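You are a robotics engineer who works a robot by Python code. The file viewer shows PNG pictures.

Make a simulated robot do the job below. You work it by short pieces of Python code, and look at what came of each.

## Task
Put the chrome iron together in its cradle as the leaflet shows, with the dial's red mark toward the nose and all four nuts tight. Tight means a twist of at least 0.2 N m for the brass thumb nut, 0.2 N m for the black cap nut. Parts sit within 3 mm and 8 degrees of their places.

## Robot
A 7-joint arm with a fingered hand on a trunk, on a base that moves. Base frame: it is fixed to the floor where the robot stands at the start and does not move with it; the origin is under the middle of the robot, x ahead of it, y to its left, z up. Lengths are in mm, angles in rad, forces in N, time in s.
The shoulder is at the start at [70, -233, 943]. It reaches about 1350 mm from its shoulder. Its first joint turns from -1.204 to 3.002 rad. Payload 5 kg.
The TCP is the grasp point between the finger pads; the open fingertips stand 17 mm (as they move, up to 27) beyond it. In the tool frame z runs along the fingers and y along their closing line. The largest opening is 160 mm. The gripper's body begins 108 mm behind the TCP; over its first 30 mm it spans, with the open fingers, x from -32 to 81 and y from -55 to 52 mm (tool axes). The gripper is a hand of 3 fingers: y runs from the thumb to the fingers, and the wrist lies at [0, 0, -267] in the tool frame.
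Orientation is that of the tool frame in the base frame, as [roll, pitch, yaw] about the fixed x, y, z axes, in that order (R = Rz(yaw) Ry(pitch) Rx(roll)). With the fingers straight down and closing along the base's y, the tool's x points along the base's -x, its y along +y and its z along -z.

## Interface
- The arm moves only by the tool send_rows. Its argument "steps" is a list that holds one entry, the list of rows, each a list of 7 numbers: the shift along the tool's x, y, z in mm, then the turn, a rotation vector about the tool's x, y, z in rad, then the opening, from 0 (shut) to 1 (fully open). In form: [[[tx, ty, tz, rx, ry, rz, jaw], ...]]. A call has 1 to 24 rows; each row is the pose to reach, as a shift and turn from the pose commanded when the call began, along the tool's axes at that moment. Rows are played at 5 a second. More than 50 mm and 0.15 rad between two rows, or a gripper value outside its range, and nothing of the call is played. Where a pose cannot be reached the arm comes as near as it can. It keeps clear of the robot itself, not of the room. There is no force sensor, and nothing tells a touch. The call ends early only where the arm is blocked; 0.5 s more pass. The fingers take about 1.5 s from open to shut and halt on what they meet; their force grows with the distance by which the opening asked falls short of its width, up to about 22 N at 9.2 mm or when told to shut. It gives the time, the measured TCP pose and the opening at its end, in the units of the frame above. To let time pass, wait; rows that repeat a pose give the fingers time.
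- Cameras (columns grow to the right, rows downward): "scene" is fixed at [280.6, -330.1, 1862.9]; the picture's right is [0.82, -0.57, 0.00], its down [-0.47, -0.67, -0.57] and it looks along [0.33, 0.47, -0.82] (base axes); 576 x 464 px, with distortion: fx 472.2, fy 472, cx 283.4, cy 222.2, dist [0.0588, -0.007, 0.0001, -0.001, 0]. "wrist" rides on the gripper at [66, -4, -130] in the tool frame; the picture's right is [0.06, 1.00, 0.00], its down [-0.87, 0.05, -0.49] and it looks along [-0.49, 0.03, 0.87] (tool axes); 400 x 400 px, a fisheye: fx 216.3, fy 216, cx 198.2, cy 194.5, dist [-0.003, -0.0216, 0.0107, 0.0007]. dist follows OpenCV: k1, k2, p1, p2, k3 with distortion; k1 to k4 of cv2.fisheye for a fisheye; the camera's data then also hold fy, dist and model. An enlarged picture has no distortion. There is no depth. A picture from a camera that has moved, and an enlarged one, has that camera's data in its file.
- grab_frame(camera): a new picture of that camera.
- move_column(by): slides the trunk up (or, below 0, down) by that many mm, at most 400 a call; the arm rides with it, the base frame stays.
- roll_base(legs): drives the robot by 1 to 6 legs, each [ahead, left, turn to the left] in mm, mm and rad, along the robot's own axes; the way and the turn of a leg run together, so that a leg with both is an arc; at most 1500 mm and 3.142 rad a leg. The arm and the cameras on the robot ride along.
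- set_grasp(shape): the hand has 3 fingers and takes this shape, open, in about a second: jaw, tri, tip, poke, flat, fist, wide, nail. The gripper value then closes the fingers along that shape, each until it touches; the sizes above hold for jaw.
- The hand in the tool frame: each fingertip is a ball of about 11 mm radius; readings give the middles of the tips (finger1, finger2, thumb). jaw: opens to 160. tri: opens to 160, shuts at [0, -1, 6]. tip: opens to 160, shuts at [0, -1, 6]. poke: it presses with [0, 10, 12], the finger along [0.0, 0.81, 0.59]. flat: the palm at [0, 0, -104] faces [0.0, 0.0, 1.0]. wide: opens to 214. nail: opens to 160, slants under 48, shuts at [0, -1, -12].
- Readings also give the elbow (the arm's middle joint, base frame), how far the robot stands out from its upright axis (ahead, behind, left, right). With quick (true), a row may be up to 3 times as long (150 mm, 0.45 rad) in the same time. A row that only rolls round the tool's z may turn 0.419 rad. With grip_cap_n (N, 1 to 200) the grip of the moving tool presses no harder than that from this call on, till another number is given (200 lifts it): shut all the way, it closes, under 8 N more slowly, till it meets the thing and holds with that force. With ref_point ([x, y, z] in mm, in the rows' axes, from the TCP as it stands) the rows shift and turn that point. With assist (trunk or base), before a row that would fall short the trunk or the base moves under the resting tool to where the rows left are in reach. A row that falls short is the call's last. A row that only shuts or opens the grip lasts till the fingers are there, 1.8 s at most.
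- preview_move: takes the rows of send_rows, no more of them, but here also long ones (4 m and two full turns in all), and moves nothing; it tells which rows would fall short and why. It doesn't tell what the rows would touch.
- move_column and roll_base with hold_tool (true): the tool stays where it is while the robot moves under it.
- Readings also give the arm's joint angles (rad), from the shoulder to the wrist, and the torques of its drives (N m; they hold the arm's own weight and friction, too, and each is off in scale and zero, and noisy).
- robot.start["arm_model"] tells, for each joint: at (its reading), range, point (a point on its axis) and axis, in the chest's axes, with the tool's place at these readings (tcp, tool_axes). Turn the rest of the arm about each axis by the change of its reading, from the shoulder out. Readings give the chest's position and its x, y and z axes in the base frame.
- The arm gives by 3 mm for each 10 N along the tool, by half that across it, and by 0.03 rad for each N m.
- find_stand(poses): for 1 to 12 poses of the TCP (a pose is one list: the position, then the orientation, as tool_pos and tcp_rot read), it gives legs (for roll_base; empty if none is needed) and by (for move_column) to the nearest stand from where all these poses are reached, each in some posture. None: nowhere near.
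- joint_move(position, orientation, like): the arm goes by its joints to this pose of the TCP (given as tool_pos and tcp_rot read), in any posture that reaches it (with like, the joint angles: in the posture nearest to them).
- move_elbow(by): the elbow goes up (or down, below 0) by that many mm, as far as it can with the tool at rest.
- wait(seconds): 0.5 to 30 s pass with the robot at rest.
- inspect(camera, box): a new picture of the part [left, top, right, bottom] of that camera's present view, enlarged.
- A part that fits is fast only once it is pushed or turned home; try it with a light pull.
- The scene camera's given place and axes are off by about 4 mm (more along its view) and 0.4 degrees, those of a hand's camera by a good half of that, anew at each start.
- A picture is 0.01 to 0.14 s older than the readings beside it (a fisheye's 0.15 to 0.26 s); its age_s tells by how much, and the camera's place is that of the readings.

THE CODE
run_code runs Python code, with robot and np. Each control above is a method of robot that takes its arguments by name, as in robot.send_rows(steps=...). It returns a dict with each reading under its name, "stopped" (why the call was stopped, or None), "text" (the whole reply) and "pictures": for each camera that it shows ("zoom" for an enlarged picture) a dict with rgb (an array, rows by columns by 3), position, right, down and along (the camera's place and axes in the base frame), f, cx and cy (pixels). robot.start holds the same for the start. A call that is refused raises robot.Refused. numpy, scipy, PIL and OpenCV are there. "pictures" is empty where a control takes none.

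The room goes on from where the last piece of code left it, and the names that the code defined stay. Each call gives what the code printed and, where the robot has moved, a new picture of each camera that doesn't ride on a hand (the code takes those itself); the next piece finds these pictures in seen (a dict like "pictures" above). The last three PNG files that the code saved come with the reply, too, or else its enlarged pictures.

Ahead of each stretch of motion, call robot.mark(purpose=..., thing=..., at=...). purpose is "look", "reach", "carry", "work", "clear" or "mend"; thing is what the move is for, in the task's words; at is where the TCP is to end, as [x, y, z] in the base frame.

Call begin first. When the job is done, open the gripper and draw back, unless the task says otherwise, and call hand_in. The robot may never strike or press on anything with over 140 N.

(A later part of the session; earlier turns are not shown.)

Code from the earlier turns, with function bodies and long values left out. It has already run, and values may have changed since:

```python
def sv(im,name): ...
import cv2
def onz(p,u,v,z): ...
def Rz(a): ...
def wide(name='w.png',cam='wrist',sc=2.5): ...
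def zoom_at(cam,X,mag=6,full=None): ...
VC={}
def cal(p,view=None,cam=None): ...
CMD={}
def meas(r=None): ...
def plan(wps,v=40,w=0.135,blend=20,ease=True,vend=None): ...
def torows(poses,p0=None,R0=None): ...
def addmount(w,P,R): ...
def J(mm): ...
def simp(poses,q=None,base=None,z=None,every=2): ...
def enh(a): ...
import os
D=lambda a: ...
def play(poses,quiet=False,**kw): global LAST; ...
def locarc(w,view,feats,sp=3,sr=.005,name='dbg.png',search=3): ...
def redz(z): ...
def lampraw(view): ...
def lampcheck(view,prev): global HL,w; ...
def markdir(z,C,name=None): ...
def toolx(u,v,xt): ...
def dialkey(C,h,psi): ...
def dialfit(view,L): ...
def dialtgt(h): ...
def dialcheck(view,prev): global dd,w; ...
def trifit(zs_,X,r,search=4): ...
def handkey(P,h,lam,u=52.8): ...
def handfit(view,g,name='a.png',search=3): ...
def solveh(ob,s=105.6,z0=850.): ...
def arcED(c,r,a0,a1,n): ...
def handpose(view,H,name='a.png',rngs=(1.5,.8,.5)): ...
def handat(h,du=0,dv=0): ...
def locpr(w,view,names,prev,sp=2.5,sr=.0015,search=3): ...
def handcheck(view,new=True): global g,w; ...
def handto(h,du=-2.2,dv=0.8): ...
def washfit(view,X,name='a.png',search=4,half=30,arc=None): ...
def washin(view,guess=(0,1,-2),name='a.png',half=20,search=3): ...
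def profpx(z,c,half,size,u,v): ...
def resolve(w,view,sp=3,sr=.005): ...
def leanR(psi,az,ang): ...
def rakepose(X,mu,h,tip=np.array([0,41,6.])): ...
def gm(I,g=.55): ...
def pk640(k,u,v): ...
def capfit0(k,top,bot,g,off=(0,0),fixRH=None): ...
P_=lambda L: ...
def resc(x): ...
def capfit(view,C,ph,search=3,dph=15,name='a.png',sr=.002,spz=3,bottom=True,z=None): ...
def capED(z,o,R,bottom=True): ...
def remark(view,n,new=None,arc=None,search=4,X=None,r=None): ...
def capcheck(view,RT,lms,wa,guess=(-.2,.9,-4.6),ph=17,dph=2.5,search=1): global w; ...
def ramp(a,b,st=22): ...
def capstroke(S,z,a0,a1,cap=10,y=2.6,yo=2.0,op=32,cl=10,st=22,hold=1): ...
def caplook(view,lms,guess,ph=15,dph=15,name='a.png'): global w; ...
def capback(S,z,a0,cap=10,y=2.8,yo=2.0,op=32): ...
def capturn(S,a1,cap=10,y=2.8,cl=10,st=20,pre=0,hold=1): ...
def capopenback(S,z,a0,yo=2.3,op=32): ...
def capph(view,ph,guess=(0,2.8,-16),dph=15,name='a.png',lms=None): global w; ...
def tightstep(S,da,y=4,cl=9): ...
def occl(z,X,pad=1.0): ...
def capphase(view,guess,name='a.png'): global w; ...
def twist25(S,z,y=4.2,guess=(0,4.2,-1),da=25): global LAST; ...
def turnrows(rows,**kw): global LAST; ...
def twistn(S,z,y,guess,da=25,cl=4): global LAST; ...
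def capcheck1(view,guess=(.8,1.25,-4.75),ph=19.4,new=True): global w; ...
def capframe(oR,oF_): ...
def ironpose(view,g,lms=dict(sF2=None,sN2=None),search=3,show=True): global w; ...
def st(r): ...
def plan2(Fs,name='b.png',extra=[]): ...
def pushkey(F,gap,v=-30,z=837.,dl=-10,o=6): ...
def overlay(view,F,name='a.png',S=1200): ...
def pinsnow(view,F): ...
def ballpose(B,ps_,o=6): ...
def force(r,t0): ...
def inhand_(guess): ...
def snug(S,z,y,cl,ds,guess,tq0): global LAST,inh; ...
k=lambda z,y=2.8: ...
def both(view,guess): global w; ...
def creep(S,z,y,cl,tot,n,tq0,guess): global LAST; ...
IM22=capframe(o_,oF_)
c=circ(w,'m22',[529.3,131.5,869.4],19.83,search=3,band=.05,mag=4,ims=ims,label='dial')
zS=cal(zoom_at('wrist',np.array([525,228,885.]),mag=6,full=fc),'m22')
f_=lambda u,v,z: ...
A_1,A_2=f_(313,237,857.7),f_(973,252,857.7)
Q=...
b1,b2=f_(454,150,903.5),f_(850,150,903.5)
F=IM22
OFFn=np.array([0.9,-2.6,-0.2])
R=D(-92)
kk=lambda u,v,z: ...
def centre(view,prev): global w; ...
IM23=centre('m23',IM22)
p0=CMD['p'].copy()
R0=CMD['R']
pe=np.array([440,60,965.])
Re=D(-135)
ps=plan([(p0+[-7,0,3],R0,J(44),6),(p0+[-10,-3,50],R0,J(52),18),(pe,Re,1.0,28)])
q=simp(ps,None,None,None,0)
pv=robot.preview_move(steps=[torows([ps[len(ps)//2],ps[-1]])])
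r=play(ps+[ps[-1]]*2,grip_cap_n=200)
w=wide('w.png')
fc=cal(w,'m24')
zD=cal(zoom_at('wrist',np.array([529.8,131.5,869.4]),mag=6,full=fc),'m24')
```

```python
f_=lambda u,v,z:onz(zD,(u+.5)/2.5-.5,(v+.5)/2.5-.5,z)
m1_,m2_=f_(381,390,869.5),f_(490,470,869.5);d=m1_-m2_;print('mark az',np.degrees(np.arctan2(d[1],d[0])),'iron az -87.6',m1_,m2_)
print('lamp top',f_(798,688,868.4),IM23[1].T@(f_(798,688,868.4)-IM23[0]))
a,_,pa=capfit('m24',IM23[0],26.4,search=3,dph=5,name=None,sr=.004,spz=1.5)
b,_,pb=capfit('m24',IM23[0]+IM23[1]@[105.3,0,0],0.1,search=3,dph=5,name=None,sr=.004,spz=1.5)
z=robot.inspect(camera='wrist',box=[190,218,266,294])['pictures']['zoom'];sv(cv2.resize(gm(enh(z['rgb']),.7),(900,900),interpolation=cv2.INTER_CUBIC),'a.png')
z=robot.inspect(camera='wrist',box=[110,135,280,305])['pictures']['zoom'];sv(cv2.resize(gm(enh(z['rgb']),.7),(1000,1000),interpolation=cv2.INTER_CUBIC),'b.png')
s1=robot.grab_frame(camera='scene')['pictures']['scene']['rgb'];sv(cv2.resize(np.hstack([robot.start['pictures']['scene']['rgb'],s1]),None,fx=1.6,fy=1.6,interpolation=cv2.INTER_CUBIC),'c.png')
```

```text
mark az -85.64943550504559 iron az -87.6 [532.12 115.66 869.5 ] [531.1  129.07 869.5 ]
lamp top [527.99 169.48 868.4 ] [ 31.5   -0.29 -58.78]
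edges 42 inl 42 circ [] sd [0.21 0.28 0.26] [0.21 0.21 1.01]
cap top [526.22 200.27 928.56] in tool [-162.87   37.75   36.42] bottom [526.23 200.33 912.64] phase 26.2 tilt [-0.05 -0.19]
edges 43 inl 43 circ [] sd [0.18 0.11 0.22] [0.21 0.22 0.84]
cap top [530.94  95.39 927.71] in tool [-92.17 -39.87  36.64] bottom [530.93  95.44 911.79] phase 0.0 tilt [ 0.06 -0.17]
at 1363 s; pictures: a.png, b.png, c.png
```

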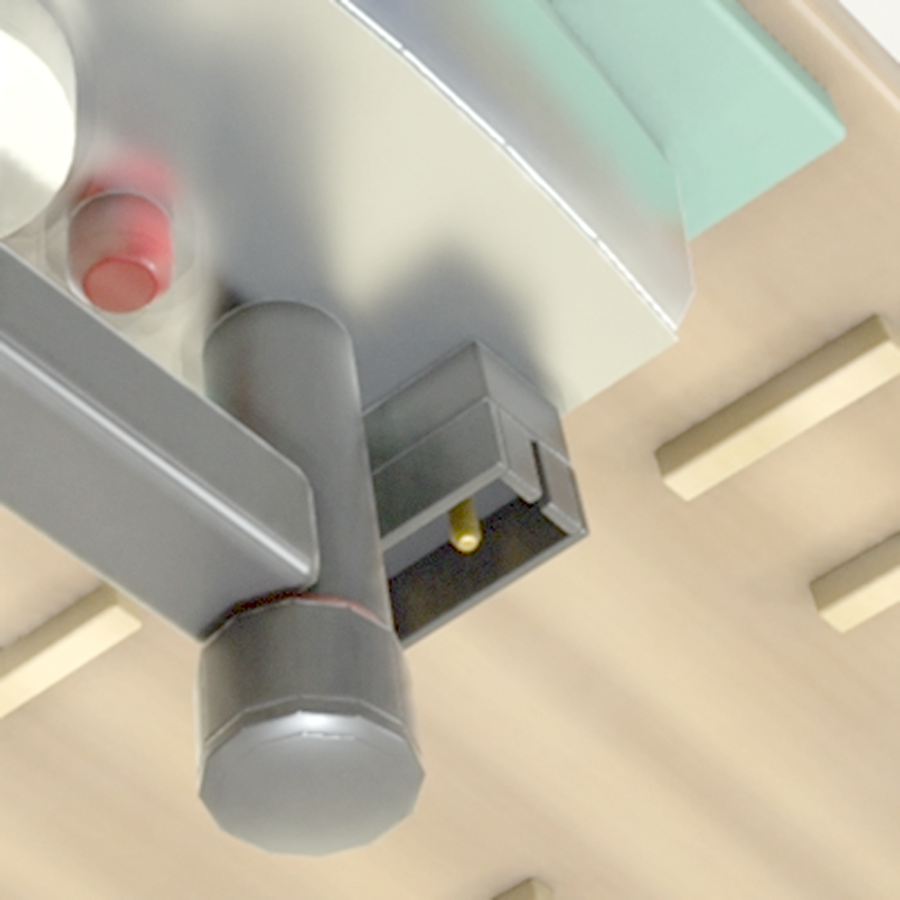

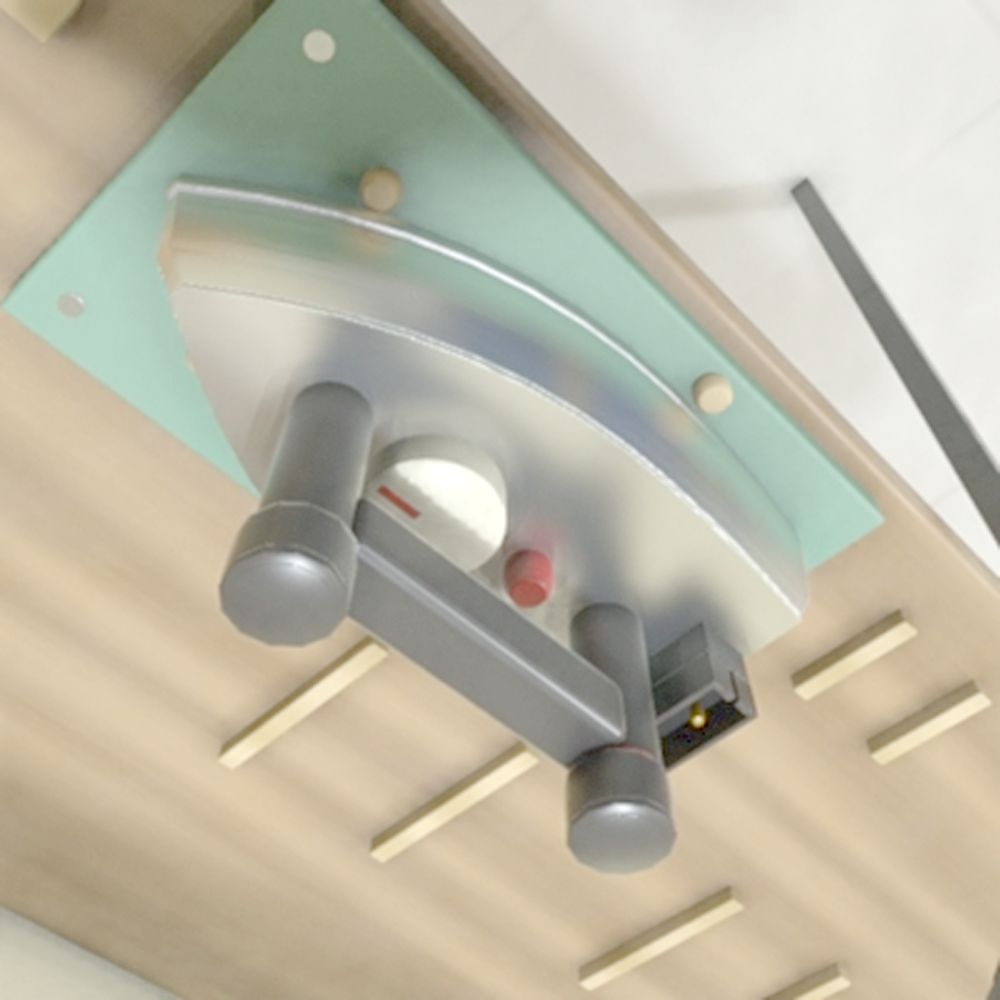

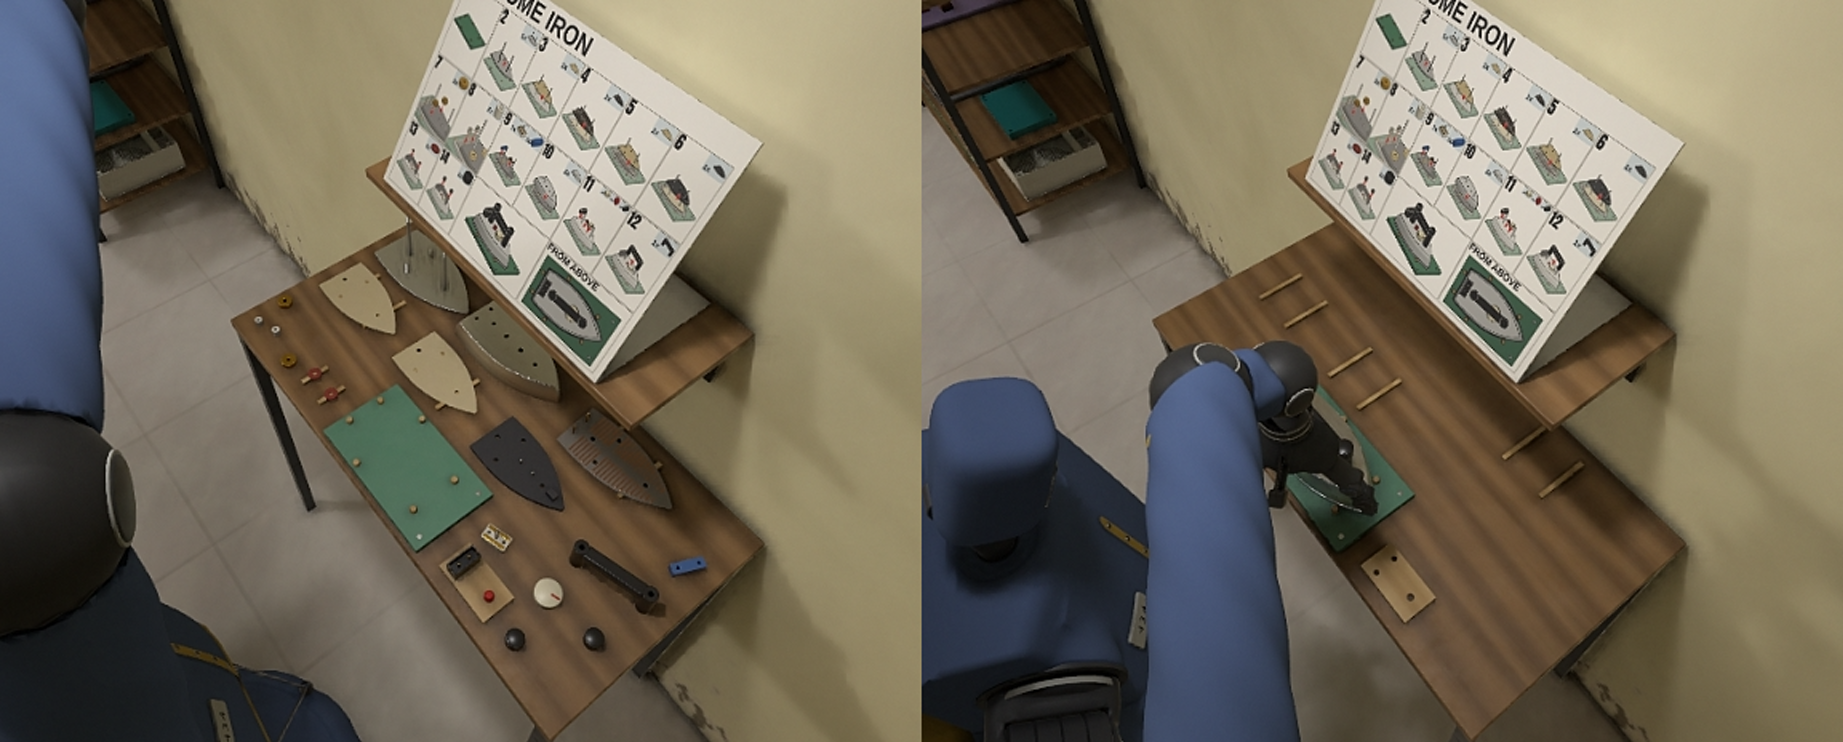

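Request:
hand_in()

```text
Handed in.
```

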